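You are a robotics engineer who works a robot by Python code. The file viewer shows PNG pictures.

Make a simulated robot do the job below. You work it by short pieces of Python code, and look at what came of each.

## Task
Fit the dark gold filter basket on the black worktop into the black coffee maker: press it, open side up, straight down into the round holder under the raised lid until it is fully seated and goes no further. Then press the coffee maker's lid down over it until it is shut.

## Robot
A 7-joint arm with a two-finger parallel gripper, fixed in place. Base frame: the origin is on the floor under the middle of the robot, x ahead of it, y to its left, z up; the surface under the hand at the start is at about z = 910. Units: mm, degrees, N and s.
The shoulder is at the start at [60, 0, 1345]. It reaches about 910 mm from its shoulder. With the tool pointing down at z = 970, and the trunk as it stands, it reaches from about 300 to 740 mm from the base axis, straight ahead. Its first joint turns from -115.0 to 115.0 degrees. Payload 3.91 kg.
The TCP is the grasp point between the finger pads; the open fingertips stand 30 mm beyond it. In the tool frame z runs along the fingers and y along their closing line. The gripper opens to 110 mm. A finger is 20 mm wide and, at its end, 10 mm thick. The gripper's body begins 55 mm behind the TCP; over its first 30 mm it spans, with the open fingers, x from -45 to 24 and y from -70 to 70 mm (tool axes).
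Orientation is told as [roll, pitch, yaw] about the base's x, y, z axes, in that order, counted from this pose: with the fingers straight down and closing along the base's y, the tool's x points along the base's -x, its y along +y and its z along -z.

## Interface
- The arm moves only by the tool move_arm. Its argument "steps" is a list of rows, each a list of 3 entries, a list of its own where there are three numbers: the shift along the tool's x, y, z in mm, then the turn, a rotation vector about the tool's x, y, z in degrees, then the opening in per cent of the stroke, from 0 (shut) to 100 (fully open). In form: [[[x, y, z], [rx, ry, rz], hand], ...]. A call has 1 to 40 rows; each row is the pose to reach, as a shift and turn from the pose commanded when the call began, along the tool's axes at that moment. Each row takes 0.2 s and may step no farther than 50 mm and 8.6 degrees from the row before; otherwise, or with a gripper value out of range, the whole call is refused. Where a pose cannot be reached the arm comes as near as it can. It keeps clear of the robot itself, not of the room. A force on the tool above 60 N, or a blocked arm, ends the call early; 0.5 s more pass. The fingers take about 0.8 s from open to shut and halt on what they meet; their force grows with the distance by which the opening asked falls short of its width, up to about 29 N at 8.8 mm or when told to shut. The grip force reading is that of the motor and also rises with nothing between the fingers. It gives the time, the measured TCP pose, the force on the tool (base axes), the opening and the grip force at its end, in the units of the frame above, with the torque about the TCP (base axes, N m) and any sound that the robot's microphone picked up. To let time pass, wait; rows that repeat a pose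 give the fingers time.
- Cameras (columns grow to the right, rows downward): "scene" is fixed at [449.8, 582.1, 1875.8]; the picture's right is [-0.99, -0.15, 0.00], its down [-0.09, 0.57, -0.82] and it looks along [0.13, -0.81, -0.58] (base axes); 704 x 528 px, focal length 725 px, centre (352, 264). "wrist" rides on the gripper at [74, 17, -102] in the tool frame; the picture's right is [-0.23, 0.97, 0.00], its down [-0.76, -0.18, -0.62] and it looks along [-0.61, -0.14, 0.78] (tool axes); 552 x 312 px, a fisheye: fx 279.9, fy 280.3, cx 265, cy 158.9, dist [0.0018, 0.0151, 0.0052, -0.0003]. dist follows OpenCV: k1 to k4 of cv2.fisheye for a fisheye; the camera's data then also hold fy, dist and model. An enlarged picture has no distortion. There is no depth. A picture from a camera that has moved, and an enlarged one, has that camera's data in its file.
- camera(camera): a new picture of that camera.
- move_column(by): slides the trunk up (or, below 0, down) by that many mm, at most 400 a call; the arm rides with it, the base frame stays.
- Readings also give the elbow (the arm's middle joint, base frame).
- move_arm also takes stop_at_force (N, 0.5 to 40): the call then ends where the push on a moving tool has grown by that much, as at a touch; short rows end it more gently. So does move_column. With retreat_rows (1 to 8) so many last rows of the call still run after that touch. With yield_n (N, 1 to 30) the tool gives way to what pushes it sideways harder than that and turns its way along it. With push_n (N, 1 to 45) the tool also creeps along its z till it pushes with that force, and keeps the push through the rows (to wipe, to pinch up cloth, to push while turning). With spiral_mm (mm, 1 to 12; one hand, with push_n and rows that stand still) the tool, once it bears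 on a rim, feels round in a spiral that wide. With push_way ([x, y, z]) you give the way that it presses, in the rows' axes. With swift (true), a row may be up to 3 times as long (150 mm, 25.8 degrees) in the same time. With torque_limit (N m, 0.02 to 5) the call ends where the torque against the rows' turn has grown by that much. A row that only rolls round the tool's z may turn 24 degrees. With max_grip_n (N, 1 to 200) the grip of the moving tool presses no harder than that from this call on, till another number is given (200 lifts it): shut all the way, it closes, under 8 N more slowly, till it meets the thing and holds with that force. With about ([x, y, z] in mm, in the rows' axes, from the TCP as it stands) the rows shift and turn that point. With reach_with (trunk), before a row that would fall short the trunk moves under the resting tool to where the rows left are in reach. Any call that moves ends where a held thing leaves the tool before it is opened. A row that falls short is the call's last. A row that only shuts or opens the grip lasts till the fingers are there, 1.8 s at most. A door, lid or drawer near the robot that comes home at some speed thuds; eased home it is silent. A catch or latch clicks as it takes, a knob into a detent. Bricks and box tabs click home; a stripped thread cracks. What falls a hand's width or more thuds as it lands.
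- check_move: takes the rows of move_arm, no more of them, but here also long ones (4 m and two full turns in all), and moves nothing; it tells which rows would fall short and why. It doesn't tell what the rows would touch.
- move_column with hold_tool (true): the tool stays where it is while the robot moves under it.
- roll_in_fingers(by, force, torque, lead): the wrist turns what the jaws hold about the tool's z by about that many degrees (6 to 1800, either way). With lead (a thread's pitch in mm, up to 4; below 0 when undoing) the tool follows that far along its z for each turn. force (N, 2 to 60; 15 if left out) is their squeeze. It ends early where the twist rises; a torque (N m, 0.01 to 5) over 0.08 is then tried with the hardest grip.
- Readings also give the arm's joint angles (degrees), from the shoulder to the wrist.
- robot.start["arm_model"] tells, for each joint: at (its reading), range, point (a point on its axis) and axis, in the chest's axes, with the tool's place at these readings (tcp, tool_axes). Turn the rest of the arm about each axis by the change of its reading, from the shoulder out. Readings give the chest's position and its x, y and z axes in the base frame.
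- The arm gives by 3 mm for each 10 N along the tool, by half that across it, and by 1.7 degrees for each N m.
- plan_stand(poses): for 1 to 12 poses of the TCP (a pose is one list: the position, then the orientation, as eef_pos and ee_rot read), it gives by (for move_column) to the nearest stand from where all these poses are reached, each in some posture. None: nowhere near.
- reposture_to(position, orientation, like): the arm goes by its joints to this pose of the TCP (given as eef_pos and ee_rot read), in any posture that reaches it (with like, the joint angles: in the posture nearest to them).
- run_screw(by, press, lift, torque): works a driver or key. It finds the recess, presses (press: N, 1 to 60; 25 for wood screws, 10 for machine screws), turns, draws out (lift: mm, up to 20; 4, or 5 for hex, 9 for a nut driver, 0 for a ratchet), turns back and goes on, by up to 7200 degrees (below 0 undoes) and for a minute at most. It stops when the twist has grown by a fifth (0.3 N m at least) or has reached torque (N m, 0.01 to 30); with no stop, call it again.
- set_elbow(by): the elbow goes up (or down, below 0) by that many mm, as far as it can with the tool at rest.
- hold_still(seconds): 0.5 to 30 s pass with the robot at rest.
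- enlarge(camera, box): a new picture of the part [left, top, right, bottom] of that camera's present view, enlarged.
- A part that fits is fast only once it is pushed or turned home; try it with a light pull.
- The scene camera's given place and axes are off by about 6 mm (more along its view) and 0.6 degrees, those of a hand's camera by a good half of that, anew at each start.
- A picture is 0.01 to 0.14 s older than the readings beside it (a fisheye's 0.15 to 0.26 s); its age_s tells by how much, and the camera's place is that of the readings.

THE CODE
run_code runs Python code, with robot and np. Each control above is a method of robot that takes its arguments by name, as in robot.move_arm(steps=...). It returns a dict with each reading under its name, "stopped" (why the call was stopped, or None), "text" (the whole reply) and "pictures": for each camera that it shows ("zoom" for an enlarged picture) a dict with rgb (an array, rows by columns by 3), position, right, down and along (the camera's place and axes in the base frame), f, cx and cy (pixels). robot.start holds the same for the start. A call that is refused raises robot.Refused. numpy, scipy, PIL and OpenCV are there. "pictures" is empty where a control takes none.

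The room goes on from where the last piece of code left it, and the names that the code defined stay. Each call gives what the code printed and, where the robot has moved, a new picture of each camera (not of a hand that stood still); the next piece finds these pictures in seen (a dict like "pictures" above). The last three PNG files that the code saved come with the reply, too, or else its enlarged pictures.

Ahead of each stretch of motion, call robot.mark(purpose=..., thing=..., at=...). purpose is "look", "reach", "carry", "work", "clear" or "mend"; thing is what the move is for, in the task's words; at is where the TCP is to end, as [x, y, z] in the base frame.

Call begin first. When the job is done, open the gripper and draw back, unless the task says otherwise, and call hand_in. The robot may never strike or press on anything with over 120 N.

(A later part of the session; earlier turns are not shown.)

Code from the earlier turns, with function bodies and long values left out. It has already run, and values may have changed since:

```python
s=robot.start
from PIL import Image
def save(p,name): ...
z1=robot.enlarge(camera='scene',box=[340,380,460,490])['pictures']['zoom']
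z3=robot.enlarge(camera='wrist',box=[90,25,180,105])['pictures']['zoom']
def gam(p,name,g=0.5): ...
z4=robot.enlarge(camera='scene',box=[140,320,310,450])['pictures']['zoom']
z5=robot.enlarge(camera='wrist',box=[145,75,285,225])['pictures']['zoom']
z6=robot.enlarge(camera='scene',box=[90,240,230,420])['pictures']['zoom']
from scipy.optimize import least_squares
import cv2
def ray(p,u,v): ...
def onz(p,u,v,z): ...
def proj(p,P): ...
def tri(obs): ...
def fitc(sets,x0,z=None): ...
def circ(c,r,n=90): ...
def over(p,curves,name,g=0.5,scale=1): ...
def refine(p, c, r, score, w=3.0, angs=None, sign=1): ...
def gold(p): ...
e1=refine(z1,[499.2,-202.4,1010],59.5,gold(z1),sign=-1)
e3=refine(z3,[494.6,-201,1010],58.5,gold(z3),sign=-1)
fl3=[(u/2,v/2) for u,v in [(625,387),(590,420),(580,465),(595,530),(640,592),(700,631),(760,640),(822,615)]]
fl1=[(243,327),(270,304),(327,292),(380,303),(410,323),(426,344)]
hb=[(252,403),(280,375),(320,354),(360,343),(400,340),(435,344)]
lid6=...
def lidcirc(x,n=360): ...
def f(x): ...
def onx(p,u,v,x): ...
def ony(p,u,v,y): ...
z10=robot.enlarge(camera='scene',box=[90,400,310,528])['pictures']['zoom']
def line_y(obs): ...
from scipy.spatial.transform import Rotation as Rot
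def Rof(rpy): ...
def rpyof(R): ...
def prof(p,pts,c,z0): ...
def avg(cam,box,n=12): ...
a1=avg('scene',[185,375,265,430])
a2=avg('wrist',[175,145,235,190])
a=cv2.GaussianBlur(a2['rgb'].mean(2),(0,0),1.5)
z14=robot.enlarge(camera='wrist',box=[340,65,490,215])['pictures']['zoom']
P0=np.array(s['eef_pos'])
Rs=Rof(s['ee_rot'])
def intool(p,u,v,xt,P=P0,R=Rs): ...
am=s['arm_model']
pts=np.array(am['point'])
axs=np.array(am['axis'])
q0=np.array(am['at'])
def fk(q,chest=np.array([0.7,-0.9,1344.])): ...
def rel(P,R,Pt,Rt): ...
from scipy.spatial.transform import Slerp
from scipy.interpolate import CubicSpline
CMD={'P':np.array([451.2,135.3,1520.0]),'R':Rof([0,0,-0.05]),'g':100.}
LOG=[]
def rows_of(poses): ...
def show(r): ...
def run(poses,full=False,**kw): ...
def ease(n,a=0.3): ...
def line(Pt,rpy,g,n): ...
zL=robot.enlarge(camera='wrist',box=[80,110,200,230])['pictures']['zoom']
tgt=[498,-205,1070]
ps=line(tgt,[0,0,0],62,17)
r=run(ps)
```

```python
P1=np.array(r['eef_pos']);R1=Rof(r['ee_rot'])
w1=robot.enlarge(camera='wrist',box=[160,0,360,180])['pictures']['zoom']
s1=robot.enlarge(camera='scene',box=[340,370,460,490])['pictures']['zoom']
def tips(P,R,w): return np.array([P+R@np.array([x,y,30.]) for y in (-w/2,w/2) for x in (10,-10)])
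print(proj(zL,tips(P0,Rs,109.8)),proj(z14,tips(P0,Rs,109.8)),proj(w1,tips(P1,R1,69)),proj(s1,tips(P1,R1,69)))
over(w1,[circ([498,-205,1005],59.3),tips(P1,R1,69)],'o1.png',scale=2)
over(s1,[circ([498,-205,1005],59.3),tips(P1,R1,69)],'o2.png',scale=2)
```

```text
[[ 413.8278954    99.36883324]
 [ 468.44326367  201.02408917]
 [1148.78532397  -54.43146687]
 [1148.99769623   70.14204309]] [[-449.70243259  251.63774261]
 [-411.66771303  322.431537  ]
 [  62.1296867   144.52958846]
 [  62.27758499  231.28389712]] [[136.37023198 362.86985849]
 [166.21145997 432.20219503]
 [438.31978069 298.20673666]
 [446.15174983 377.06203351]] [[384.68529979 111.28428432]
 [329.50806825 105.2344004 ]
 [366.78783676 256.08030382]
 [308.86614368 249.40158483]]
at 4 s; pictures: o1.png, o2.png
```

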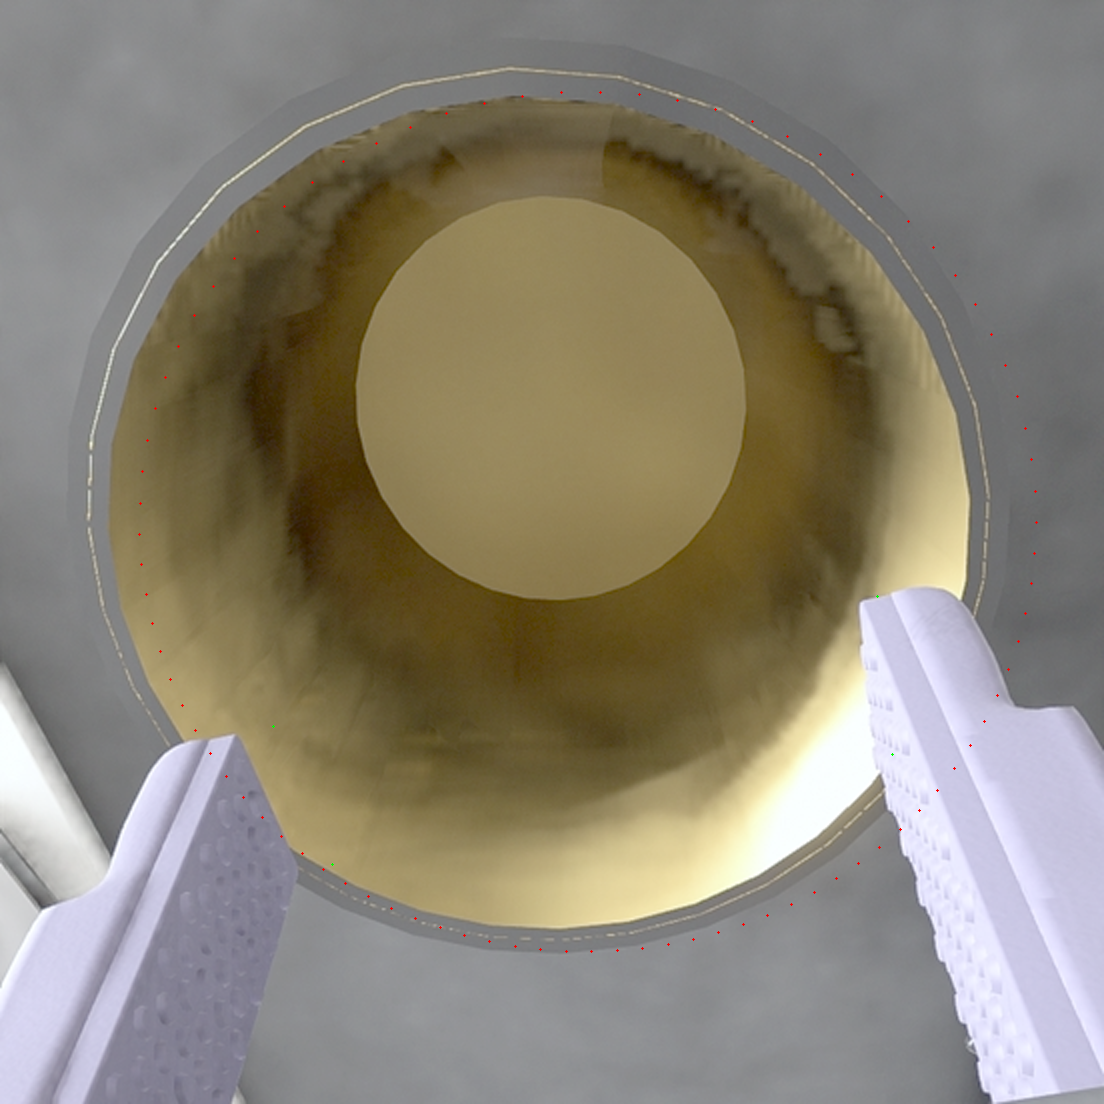

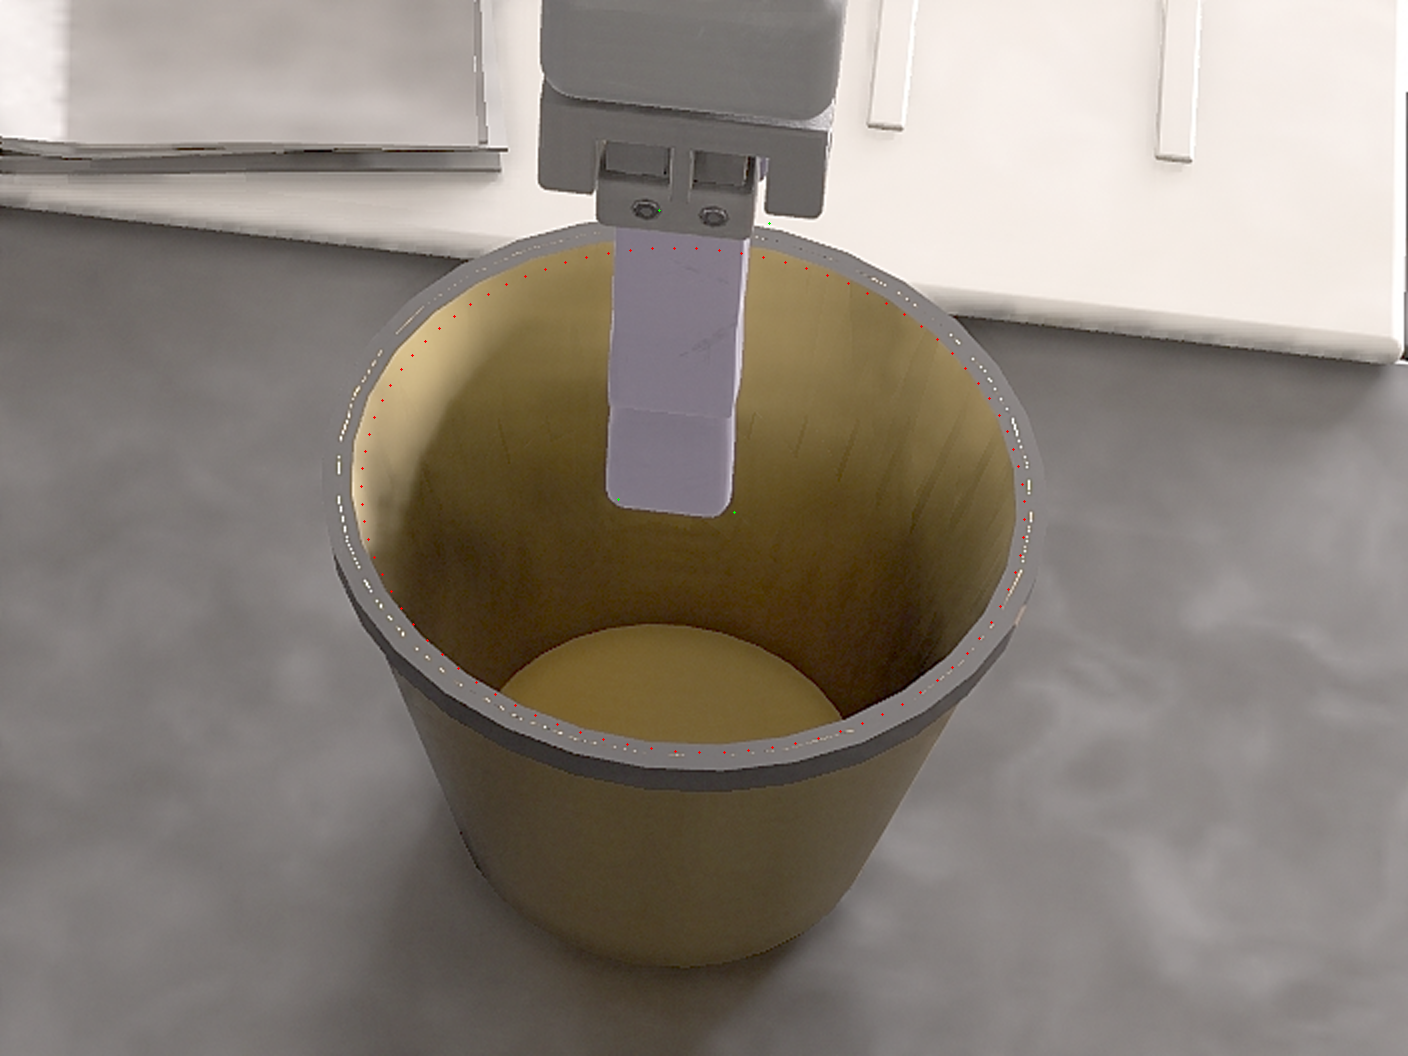

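```python
g1=gold(w1)
ew=refine(w1,[498,-210.5,1001],58.8,g1,w=4,sign=-1,angs=list(range(-35,40,5))+list(range(85,300,5)))
ew=[q for q in ew if not (q[0]<150 and q[1]>360) and not (q[0]>430 and q[1]>285)]
print(fitc([(w1,ew)],[498,-210,1001,59],1001))
flw=[(u/2,v/2) for u,v in [(550,196),(356,390),(746,400),(555,600),(415,251),(690,257),(410,540),(690,541)]]
print(fitc([(w1,flw)],[498,-210,912,37],912))
def lum(p): return cv2.GaussianBlur((p['rgb'].astype(float).mean(2)/255)**0.5,(0,0),0.8)
eh4=refine(z4,[714.8,-55.9,1220],74.9,lum(z4),w=2.5,sign=1,angs=range(40,300,5))
eh5=refine(z5,[710.1,-54.4,1220],74,lum(z5),w=3,sign=1,angs=list(range(100,215,5))+list(range(270,340,5)))
print(fitc([(z4,eh4)],[700,-50,1220,70],1220),fitc([(z5,eh5)],[700,-50,1220,70],1220))
POSES={0:(P0,Rs),1:(P1,R1)}
def cam(p,k,x):
    q=dict(p); M=np.array([p['right'],p['down'],p['along']]).T
    if k=='s':
        q['position']=p['position']+x['st']; M=Rot.from_rotvec(np.radians(x['sr'])).as_matrix()@M
    else:
        P,R=POSES[k]; Pn,Rn=pose(k,x)
        q['position']=Pn+Rn@(R.T@(p['position']-P)+x['wt']); M=Rn@Rot.from_rotvec(np.radians(x['wr'])).as_matrix()@R.T@M
    q['right'],q['down'],q['along']=M.T; return q
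def pose(k,x):
    P,R=POSES[k]
    if 'pt%s'%k not in x: return P,R
    return P+x['pt%s'%k],Rot.from_rotvec(np.radians(x['pr%s'%k])).as_matrix()@R
PAR={'st':([0,0,0],6),'sr':([0,0,0],.5),'wt':([0,0,0],2.5),'wr':([0,0,0],.3),'fin':([10,0.5,30],.7),'b':([498,-209,1002,59,913,37],100),'h':([713,-56,1220,75],100)}
for k in POSES: PAR['pt%s'%k]=([0,0,0],.4);PAR['pr%s'%k]=([0,0,0],.12)
FO=[(zL,0,0,109.8,1,-1,400,98),(zL,0,0,109.8,-1,-1,455,200),(z14,0,0,109.8,1,1,60,141),(z14,0,0,109.8,-1,1,61,230),(w1,1,1,69,1,-1,118.3,367.3),(w1,1,1,69,-1,-1,149,436),(w1,1,1,69,1,1,430,301),(s1,'s',1,69,0,1,333.5,253.5)]
CO=[(z1,'s',e1,'br'),(z3,0,e3,'br'),(w1,1,ew,'br'),(z1,'s',fl1,'bf'),(z3,0,fl3,'bf'),(w1,1,flw,'bf'),(z4,'s',eh4,'h'),(z5,0,eh5,'h')]
def onzv(p,uv,z):
    uv=np.array(uv,float);d=np.outer((uv[:,0]-p['cx'])/p['f'],p['right'])+np.outer((uv[:,1]-p['cy'])/p['f'],p['down'])+p['along']
    return p['position']+d*((z-p['position'][2])/d[:,2])[:,None]
def unpack(v):
    x={};i=0
    for k,(m,sd) in PAR.items(): x[k]=v[i:i+len(m)];i+=len(m)
    return x
def resid(v):
    x=unpack(v);o=[(x[k]-np.array(m))/sd for k,(m,sd) in PAR.items()]
    for p,k,kp,w,sx,sy,u,vv in FO:
        P,R=pose(kp,x);X=P+R@np.array([sx*x['fin'][0],sy*(w/2+x['fin'][1]),x['fin'][2]])
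        o.append((proj(cam(p,k,x),X)[0]-[u,vv])/1.5)
    for p,k,uv,n in CO:
        c={'br':x['b'][:4],'bf':x['b'][[0,1,4,5]],'h':x['h']}[n]
        o.append((np.linalg.norm(onzv(cam(p,k,x),uv,c[2])[:,:2]-c[:2],axis=1)-c[3])/0.3*min(1,np.sqrt(8/len(uv))))
    return np.concatenate(o)
def solve():
    rr=least_squares(resid,np.concatenate([np.array(m,float) for m,sd in PAR.values()]),loss='soft_l1')
    X=unpack(rr.x);SD=unpack(np.sqrt(np.diag(np.linalg.inv(rr.jac.T@rr.jac))))
    for k in X: print(k,X[k].round(2),SD[k].round(2))
    print(rr.cost); return X
X=solve()
```

```text
(array([ 496.7, -210.9, 1001. ,   58.4]), np.float64(0.64))
(array([ 499.1, -212.4,  912. ,   37.4]), np.float64(0.21))
(array([ 714.5,  -56.2, 1220. ,   75.1]), np.float64(0.18)) (array([ 710. ,  -52.8, 1220. ,   74.1]), np.float64(0.75))
st [1.63 2.25 2.11] [2.8  2.56 2.89]
sr [ 0.11  0.2  -0.08] [0.12 0.12 0.2 ]
wt [ 1.12  2.02 -2.24] [0.85 0.52 1.51]
wr [ 0.07 -0.11  0.05] [0.13 0.12 0.13]
fin [10.2   2.   30.16] [0.22 0.6  0.71]
b [ 498.06 -209.96  998.09   60.06  916.17   37.07] [0.89 0.59 1.6  0.14 1.74 0.16]
h [ 713.88  -55.32 1217.58   75.22] [1.61 1.29 2.13 0.36]
pt0 [-0.   -0.13  0.03] [0.39 0.42 0.4 ]
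pr0 [-0.09  0.02 -0.02] [0.12 0.1  0.11]
pt1 [-0.    0.12 -0.04] [0.39 0.42 0.4 ]
pr1 [ 0.09 -0.04  0.02] [0.14 0.11 0.12]
56.386666833160035
at 4 s; pictures: none, as the robot has not moved
```

```python
c1=cam(w1,1,X)
ew=refine(c1,X['b'][:3],X['b'][3],g1,w=1.5,sign=-1,angs=list(range(-35,40,5))+list(range(85,300,5)))
ew=[q for q in ew if not (q[0]<150 and q[1]>360) and not (q[0]>430 and q[1]>285)]
eh5=refine(cam(z5,0,X),X['h'][:3],X['h'][3],lum(z5),w=2,sign=1,angs=list(range(100,215,5))+list(range(275,340,5)))
CO[2]=(w1,1,ew,'br');CO[7]=(z5,0,eh5,'h')
X=solve()
c1=cam(w1,1,X);b=X['b']
over(c1,[circ(b[:3],b[3]),circ(b[[0,1,4]],b[5]),circ(b[:3],65.5)],'o1.png',scale=2)
cs=cam(s1,'s',X)
over(cs,[circ(b[:3],b[3]),circ([b[0],b[1],910],39),circ(b[:3],65.5)],'o2.png',scale=2)
```

```text
st [2.44 2.33 2.01] [2.8  2.56 2.9 ]
sr [ 0.11  0.22 -0.12] [0.12 0.12 0.2 ]
wt [ 1.18  2.08 -2.32] [0.85 0.51 1.51]
wr [ 0.08 -0.11  0.06] [0.13 0.12 0.13]
fin [10.21  2.04 30.16] [0.22 0.6  0.72]
b [ 498.04 -210.05  998.     60.08  916.08   37.09] [0.89 0.58 1.6  0.14 1.74 0.15]
h [ 714.05  -55.53 1217.45   75.21] [1.61 1.27 2.13 0.36]
pt0 [-0.03 -0.1   0.02] [0.39 0.41 0.39]
pr0 [-0.09  0.01 -0.02] [0.12 0.1  0.11]
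pt1 [ 0.02  0.09 -0.02] [0.39 0.41 0.4 ]
pr1 [ 0.09 -0.03  0.02] [0.13 0.11 0.12]
40.52245122739684
at 4 s; pictures: o1.png, o2.png
```

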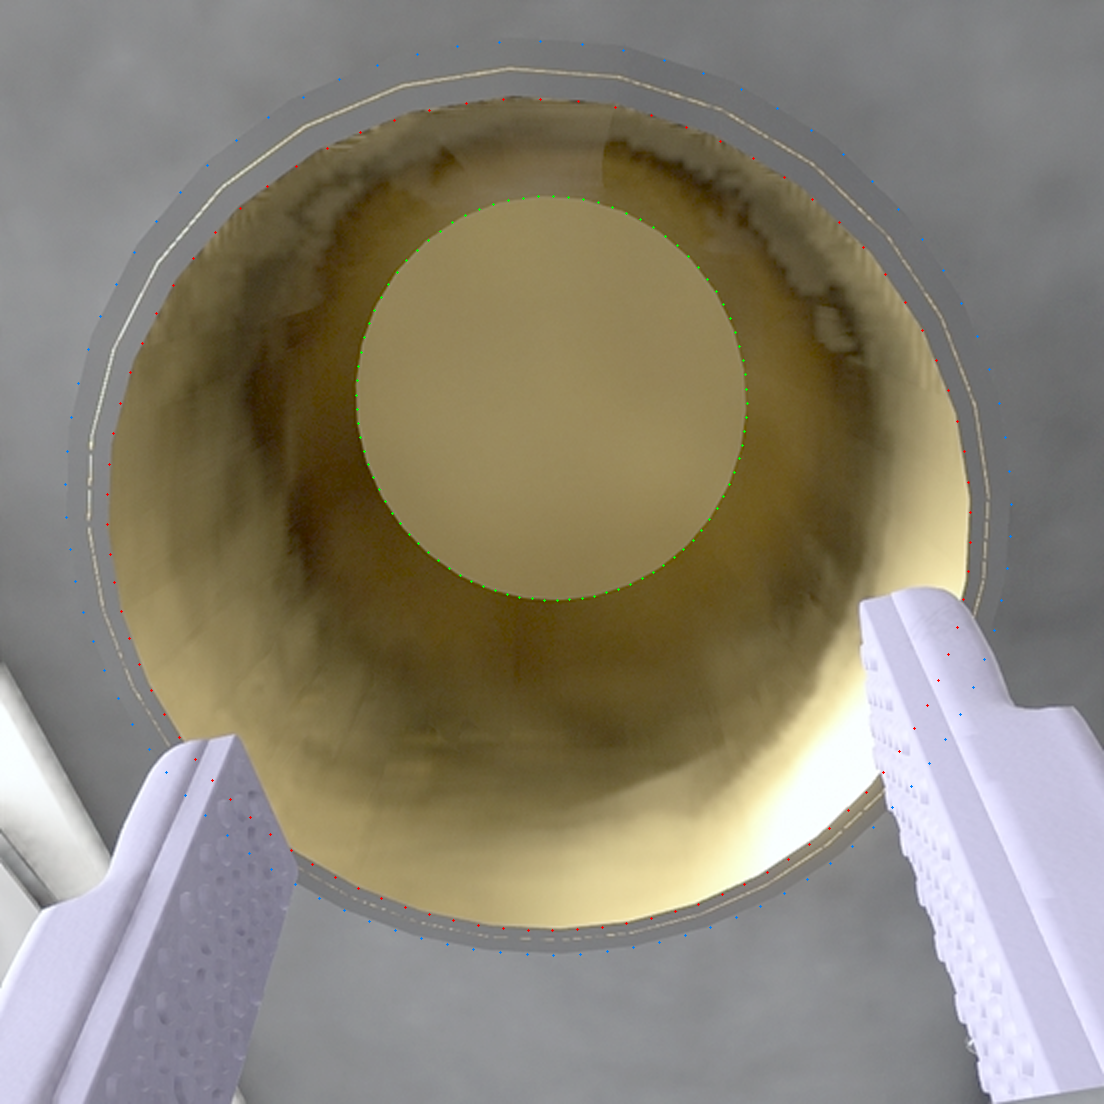

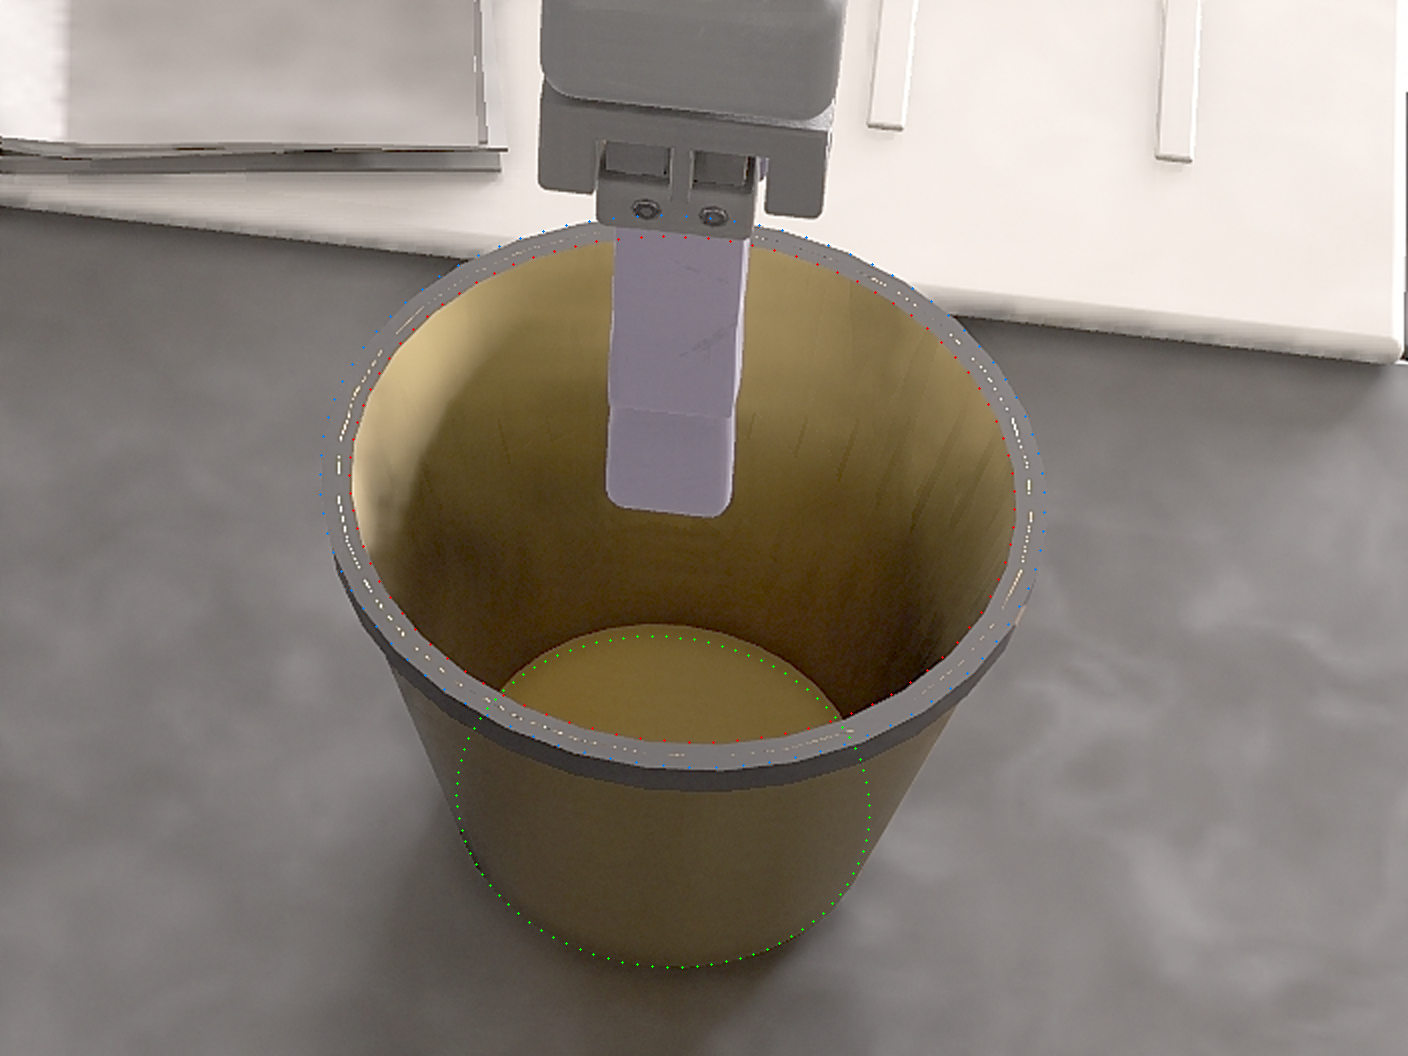

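```python
robot.mark(purpose='reach',thing='dark gold filter basket',at=[498,-210,1000])
ps=line([497.5,-209.8,1001],[0,0,0],68,6)
Pg=ps[-1][0];Rg=ps[-1][1]
ps+=[(Pg,Rg,g) for g in (74,80,88,88)]
r=run(ps)
```

```text
clock: 10.7
eef_pos: [496.4, -210.0, 1002.4]
ee_rot: [0.0, 0.3, 0.2]
ft_force: [-0.2, 0.0, -1.2]
mean force: [-0.04, -0.03, -0.38]
ft_torque: [0.01, 0.02, -0.02]
width: 88.5
grasp_force: 0.1
joint angles: [28.4, 62.0, 3.9, 101.6, -12.7, 17.0, -14.6]
elbow: [380.8, -169.5, 1494.5]
joints allow a turn about the tool's z of: [250.0, -200.0]
trunk travel left (down, up): [-930.0, 60.0]
chest position: [0.8, -1.0, 1344.0]
chest axes: [[1.0, -0.0002, -0.0002], [0.0002, 1.0, 0.0], [0.0002, 0.0, 1.0]]
at 11 s; pictures: scene, wrist
```

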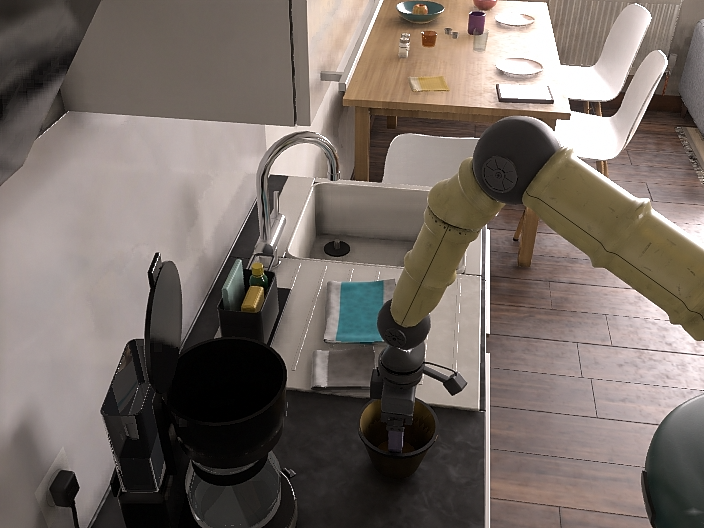

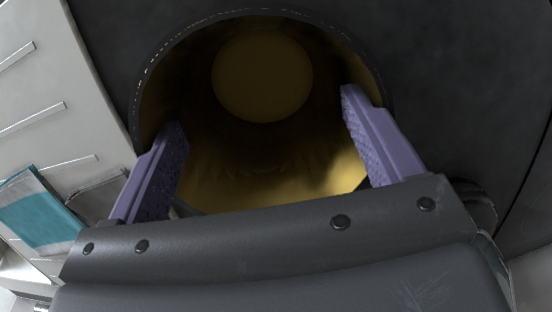

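```python
def wcam(p,r):
    POSES['t']=(np.array(r['eef_pos']),Rof(r['ee_rot'])); return cam(p,'t',X)
BOX=[190,10,335,140]
w2=wcam(robot.enlarge(camera='wrist',box=BOX)['pictures']['zoom'],r); r2=r
robot.mark(purpose='carry',thing='dark gold filter basket',at=[714,-55,1325])
r=run(line([498,-209,1026],[0,0,0],88,4))
e=robot.enlarge(camera='wrist',box=BOX); print(e['text'])
w3=wcam(e['pictures']['zoom'],r); r3=r
over(w2,[circ(b[[0,1,4]],b[5])],'o1.png')
d=np.array(r3['eef_pos'])-np.array(r2['eef_pos'])
over(w3,[circ(b[[0,1,4]]+d,b[5])],'o2.png')
s3=cam(robot.enlarge(camera='scene',box=[340,370,460,490])['pictures']['zoom'],'s',X)
over(s3,[circ(b[:3]+d,b[3]),circ(np.array([b[0],b[1],910])+d,39),circ(b[:3]+d,65.5)],'o3.png',scale=2)
```

```text
clock: 14.1
eef_pos: [497.8, -207.5, 1026.7]
ee_rot: [0.0, 0.3, 0.2]
ft_force: [0.1, 1.7, 0.1]
ft_torque: [0.0, 0.01, -0.01]
width: 88.5
grasp_force: 0.0
joint angles: [28.6, 58.7, 4.4, 103.0, -12.4, 18.9, -14.7]
elbow: [371.7, -166.3, 1515.8]
joints allow a turn about the tool's z of: [250.0, -200.0]
trunk travel left (down, up): [-930.0, 60.0]
chest position: [0.7, -1.0, 1344.0]
chest axes: [[1.0, -0.0002, -0.0001], [0.0002, 1.0, 0.0], [0.0001, 0.0, 1.0]]
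3.36 times; it has an f, cx and cy of its own
at 15 s; pictures: scene, wrist, o1.png, o2.png, o3.png
```

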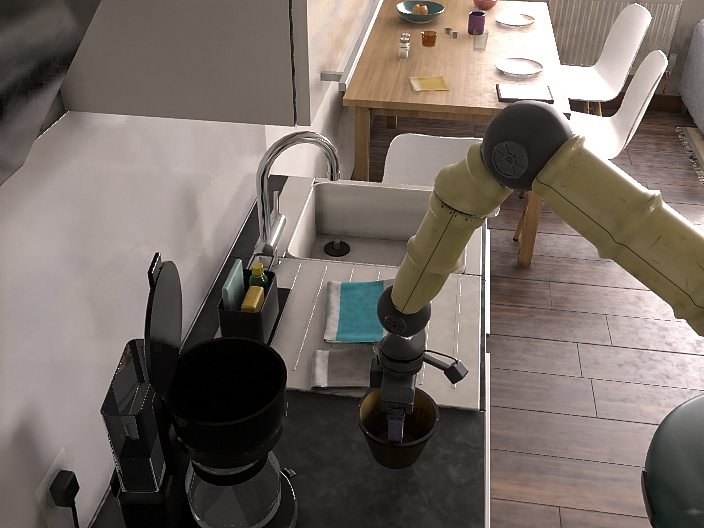

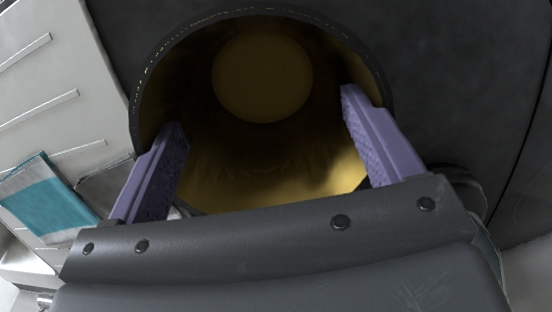

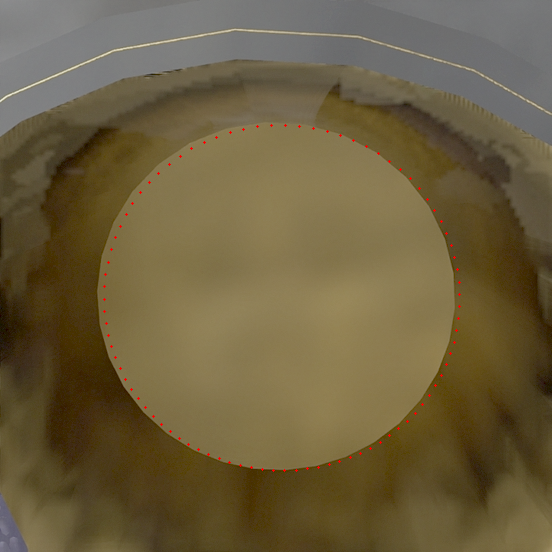

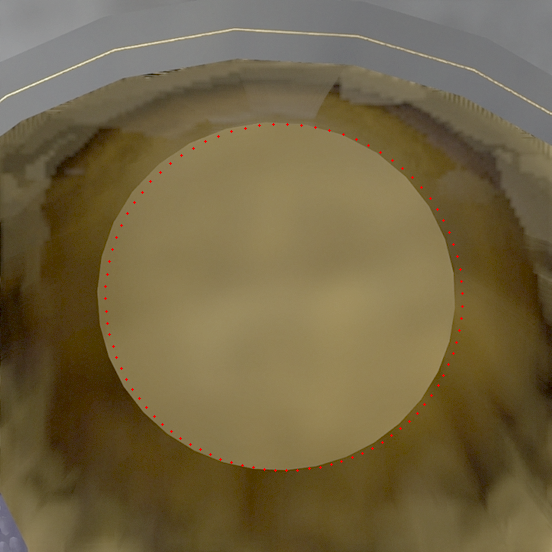

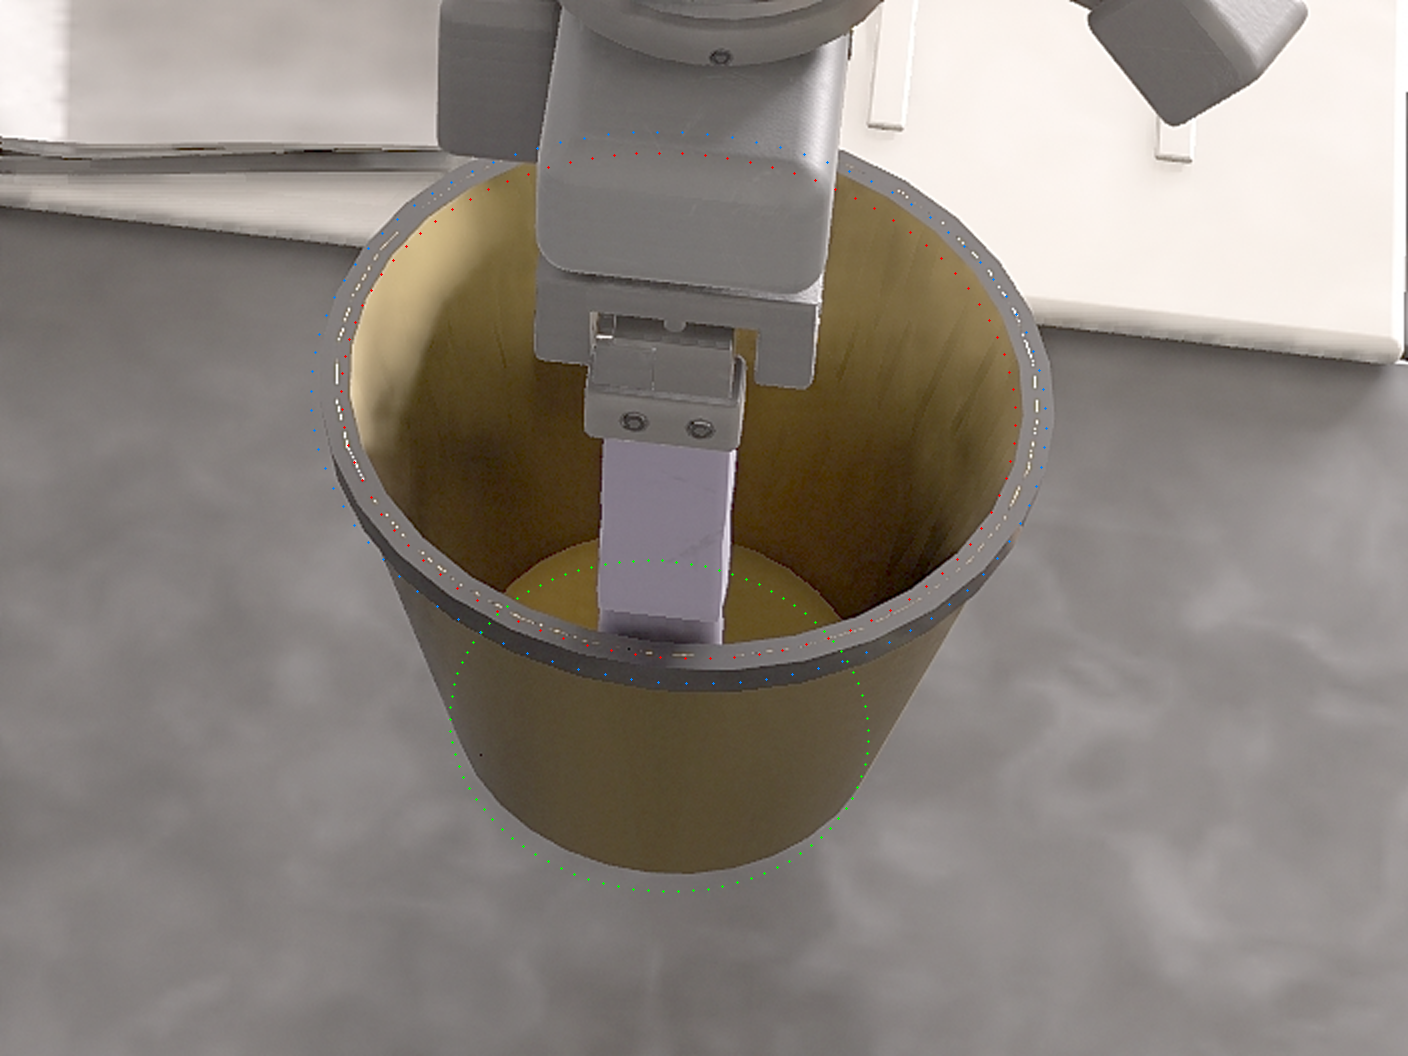

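```python
for k in (0,1): PAR['pt%s'%k]=([0,0,0],.9);PAR['pr%s'%k]=([0,0,0],.15)
X=solve()
c6=cam(z6,'s',X);c5=cam(z5,0,X);c10=cam(z10,'s',X);c4=cam(z4,'s',X)
a_,b_=onz(c6,181,497,1200),onz(c6,252,306,1200); print(a_,b_,np.degrees(np.arctan2(*(a_-b_)[1::-1])))
a_,b_=onz(c10,50,168,1200),onz(c10,140,171,1200); print(a_,b_,np.degrees(np.arctan2(*(a_-b_)[1::-1])))
lid5=[(198,515),(220,493),(250,473),(280,460),(320,452),(355,454),(380,466),(394,483)]
def f(x):
    C=lidcirc(x,6000);uv=proj(c6,C);uw=proj(c5,C)
    return [np.min(np.linalg.norm(uv-np.array(q),axis=1)) for q in lid6]+[np.min(np.linalg.norm(uw-np.array(q),axis=1)) for q in lid5]
rr=least_squares(f,[790,-30,1300,195,95,80],x_scale=1,diff_step=3e-4); print(rr.x.round(1),np.std(rr.fun)); LID=rr.x
over(c6,[lidcirc(LID,90),circ(X['h'][:3],80.5)],'o1.png',scale=2);over(c5,[lidcirc(LID,90),circ(X['h'][:3],80.5)],'o2.png',scale=2)
```

```text
st [2.47 1.89 1.77] [3.   2.84 3.08]
sr [ 0.12  0.22 -0.12] [0.13 0.12 0.22]
wt [ 1.15  1.95 -2.31] [0.87 0.56 1.53]
wr [ 0.05 -0.11  0.04] [0.14 0.14 0.15]
fin [10.21  2.02 30.16] [0.22 0.61 0.71]
b [ 498.04 -209.77  998.12   60.03  916.21   37.06] [1.16 1.01 1.84 0.18 2.04 0.17]
h [ 713.94  -55.47 1217.39   75.16] [1.79 1.47 2.24 0.39]
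pt0 [-0.11 -0.36 -0.02] [0.8  0.92 0.85]
pr0 [-0.08  0.   -0.02] [0.14 0.12 0.14]
pt1 [ 0.05  0.31 -0.02] [0.81 0.91 0.87]
pr1 [ 0.09 -0.04  0.03] [0.15 0.13 0.15]
40.16479828248567
[ 856.14892979    5.34988512 1200.        ] [ 875.0770508  -114.62249518 1200.        ] 98.96569004018964
[ 847.00295089   14.14620569 1200.        ] [ 811.94964701   10.21318594 1200.        ] 6.401875294605358
[ 773.6  -46.7 1303.3  188.1   88.5   80. ] 0.3915909709445457
at 15 s; pictures: o1.png, o2.png
```

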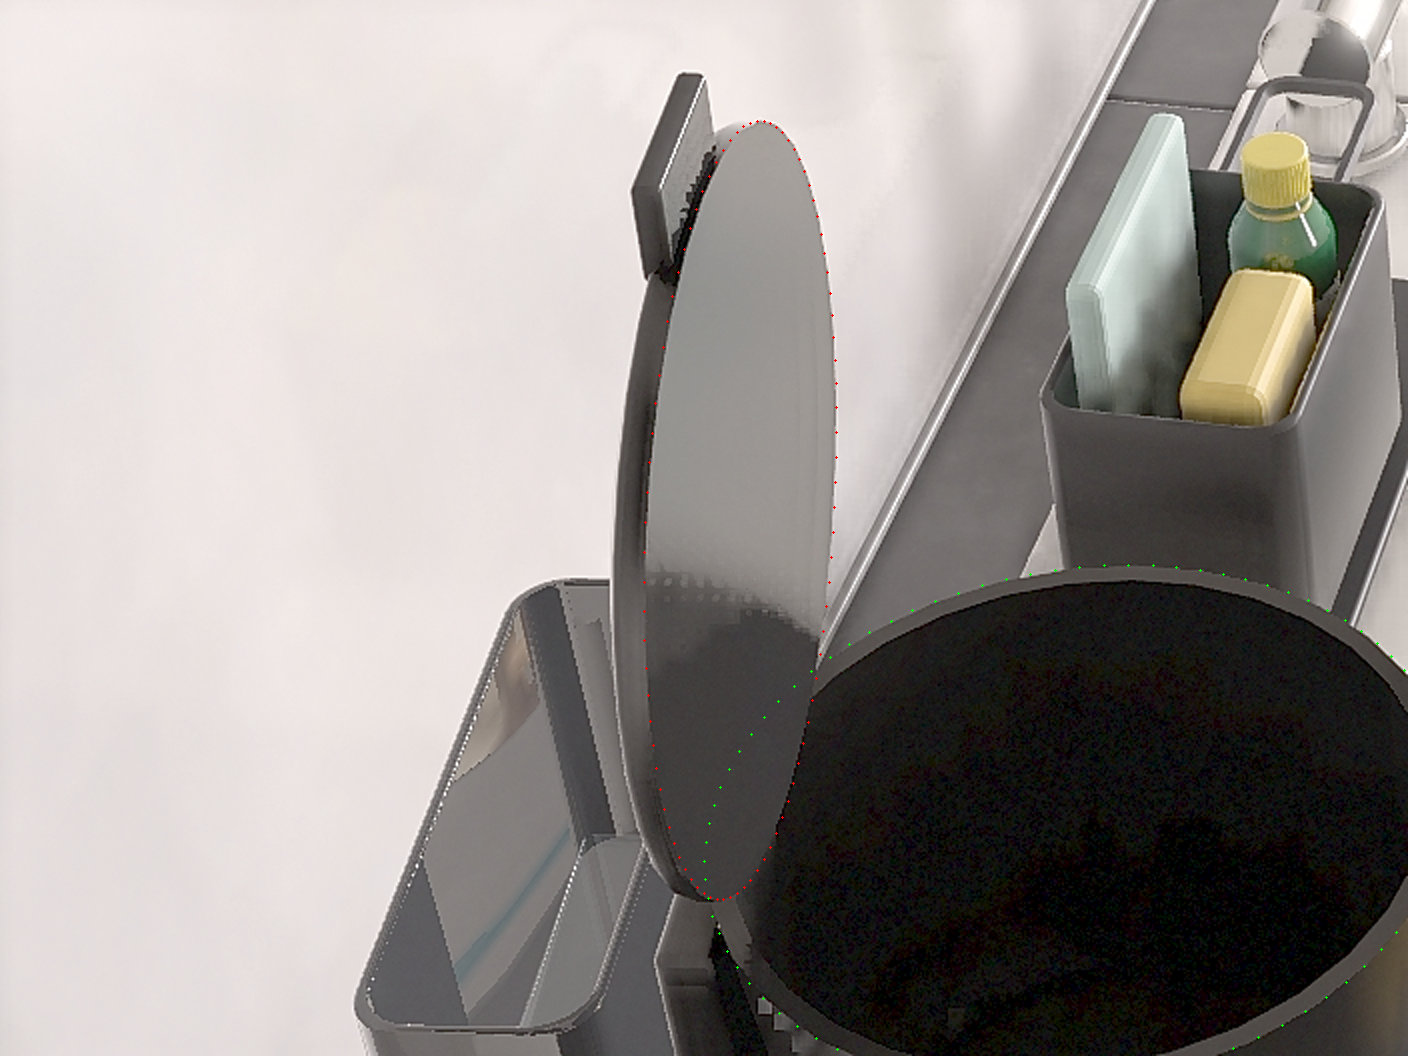

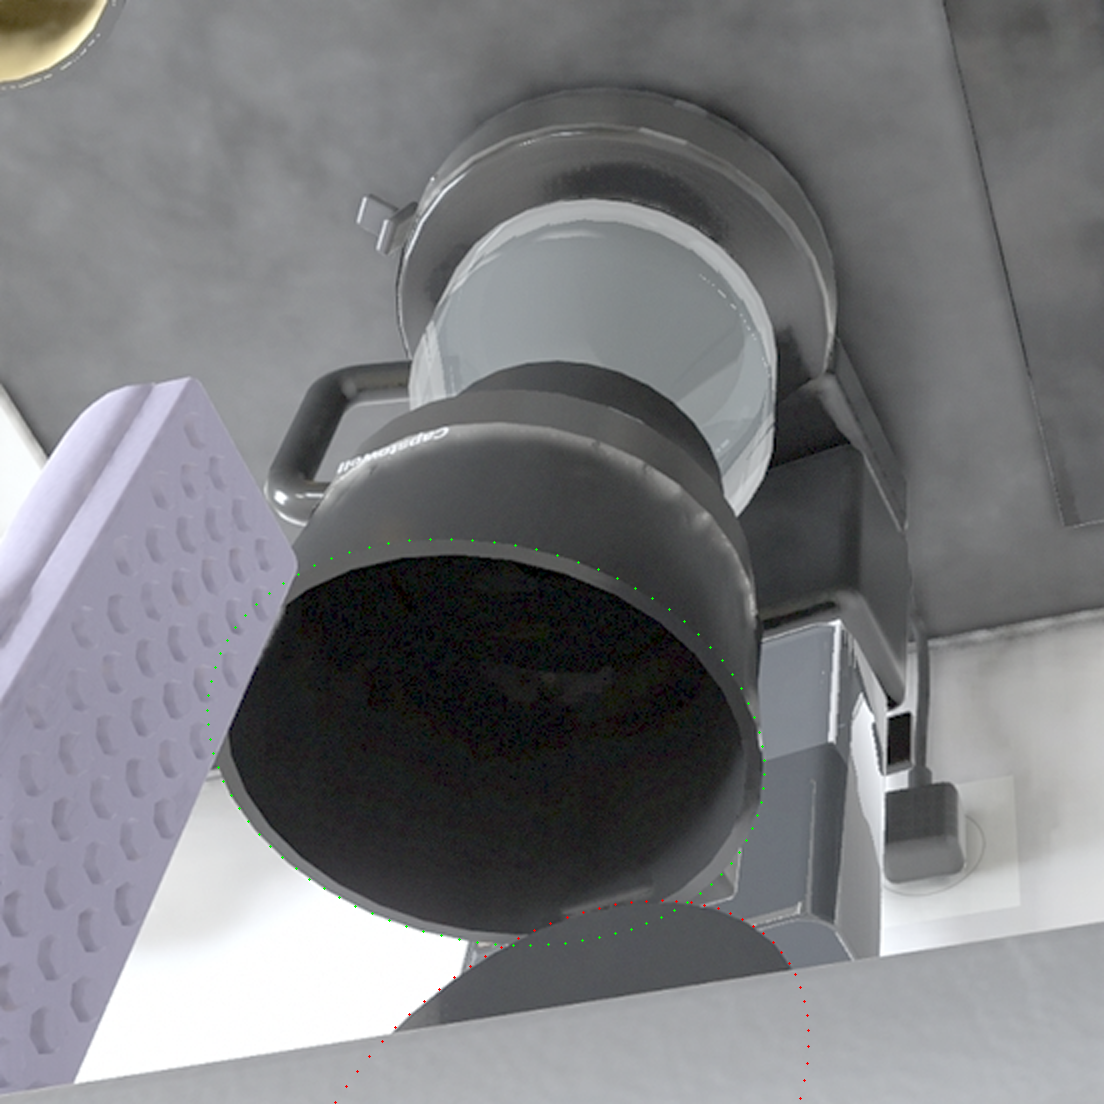

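```python
H=X['h'][:3].copy(); AZ=8.2
Bk=np.array([np.cos(np.radians(AZ)),np.sin(np.radians(AZ)),0]); Sd=np.array([-Bk[1],Bk[0],0])
def hp(back,z,side=0): return np.array([H[0],H[1],z])+back*Bk+side*Sd
def hc(P): d=np.array(P)-H; return np.array([d@Bk,d@Sd,P[2]]).round(1)
def spline(wps,n,a=0.3):
    # wps: (P, rpy, g); starts from the commanded pose
    A=np.array([np.r_[CMD['P'],rpyof(CMD['R']),CMD['g']]]+[np.r_[P,rp,g] for P,rp,g in wps])
    t=np.r_[0,np.cumsum(np.linalg.norm(np.diff(A[:,:3],axis=0),axis=1))]
    from scipy.interpolate import PchipInterpolator
    cs=CubicSpline(t,A[:,:3],bc_type='natural');co=PchipInterpolator(t,A[:,3:])
    return [(cs(u*t[-1]),Rof(co(u*t[-1])[:3]),float(np.clip(co(u*t[-1])[3],0,100))) for u in ease(n,a)]
ps=spline([([515,-185,1170],[0,0,2],88),([565,-125,1300],[0,0,5],88),(hp(-70,1338,-8),[0,0,7.5],88),(hp(-22,1322),[0,0,AZ],88),(hp(-13.5,1295),[0,0,AZ],88),(hp(-12,1262),[0,0,AZ],88)],22,0.45)
for p in ps: print(hc(p[0]),end=' ')
print(robot.check_move(steps=rows_of(ps))['text'])
```

```text
[-235.3 -120.9 1028.7] [-234.5 -120.1 1036.8] [-233.1 -118.7 1050.1] [-231.1 -116.7 1068.1] [-228.4 -114.  1090.4] [-224.9 -110.3 1116.5] [-220.1 -105.2 1145.6] [-213.9  -98.1 1176.9] [-205.5  -88.8 1209.3] [-194.4  -77.4 1240.9] [-179.9  -64.5 1270.1] [-161.3  -50.3 1295.7] [-138.   -35.5 1316.5] [-110.3  -21.6 1330.8] [ -79.4  -10.5 1337.5] [ -47.7   -3.4 1336.2] [-2.4400e+01 -2.0000e-01  1.3248e+03] [-1.5000e+01  1.0000e-01  1.3048e+03] [-1.270e+01 -1.000e-01  1.286e+03] [-1.2100e+01 -1.0000e-01  1.2727e+03] [ -12.    -0.  1264.7] [ -12.    0. 1262.] every row is in reach
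at 17 s; pictures: scene, wrist
```

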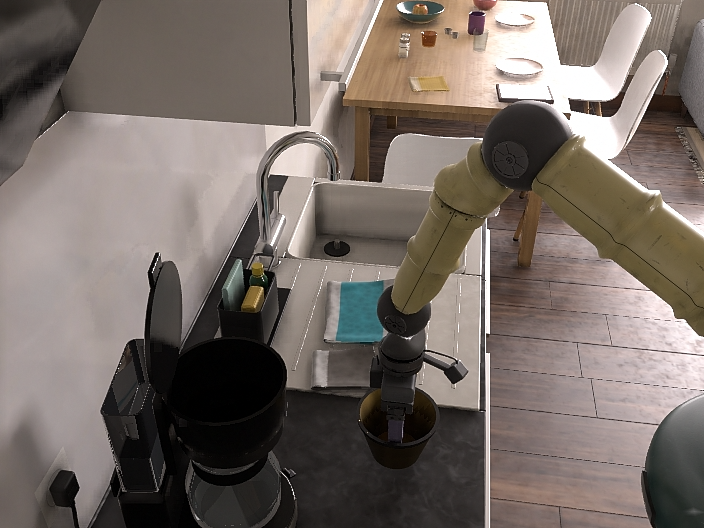

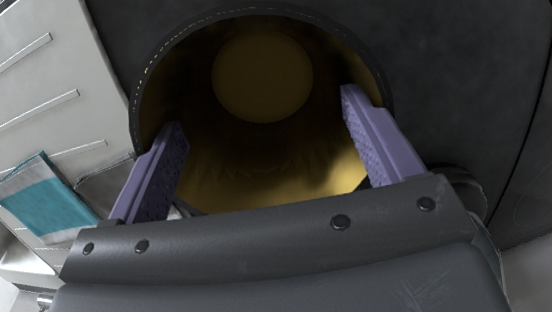

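```python
ps=spline([([515,-185,1175],[0,0,2],88),([565,-125,1306],[0,0,5],88),(hp(-70,1340,-8),[0,0,7.5],88),(hp(-24,1323),[0,0,AZ],88),(hp(-14.5,1295),[0,0,AZ],88),(hp(-12.5,1265),[0,0,AZ],88)],22,0.45)
robot.mark(purpose='carry',thing='dark gold filter basket',at=list(map(float,hp(-12.5,1265).round())))
r=run(ps); r4=r
print(hc(r['eef_pos']))
s4raw=robot.enlarge(camera='scene',box=[135,290,305,420])['pictures']['zoom'];s4=cam(s4raw,'s',X)
w4raw=robot.camera(camera='wrist')['pictures']['wrist']
bc=CMD['P']+[0,0,-3]
over(s4,[circ(bc,60),circ(H,75.2),lidcirc(LID,90)],'o1.png',scale=2)
over(wcam(w4raw,r),[circ(bc,60),circ(H,75.2),circ(H,80.5)],'o2.png',scale=2)
```

```text
clock: 22.5
eef_pos: [699.9, -56.4, 1265.8]
ee_rot: [0.0, 0.3, 8.0]
ft_force: [0.2, -0.7, 0.0]
ft_torque: [-0.02, -0.02, 0.0]
width: 88.8
grasp_force: 0.0
joint angles: [10.2, 54.8, 12.2, 55.4, -10.7, 70.8, -7.5]
elbow: [396.0, -50.8, 1538.5]
joints allow a turn about the tool's z of: [200.0, -180.0]
trunk travel left (down, up): [-930.0, 60.0]
chest position: [0.8, -0.9, 1344.0]
chest axes: [[1.0, -0.0002, -0.0002], [0.0002, 1.0, 0.0], [0.0002, 0.0, 1.0]]
[-1.4000e+01  1.1000e+00  1.2658e+03]
at 23 s; pictures: scene, wrist, o1.png, o2.png
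```

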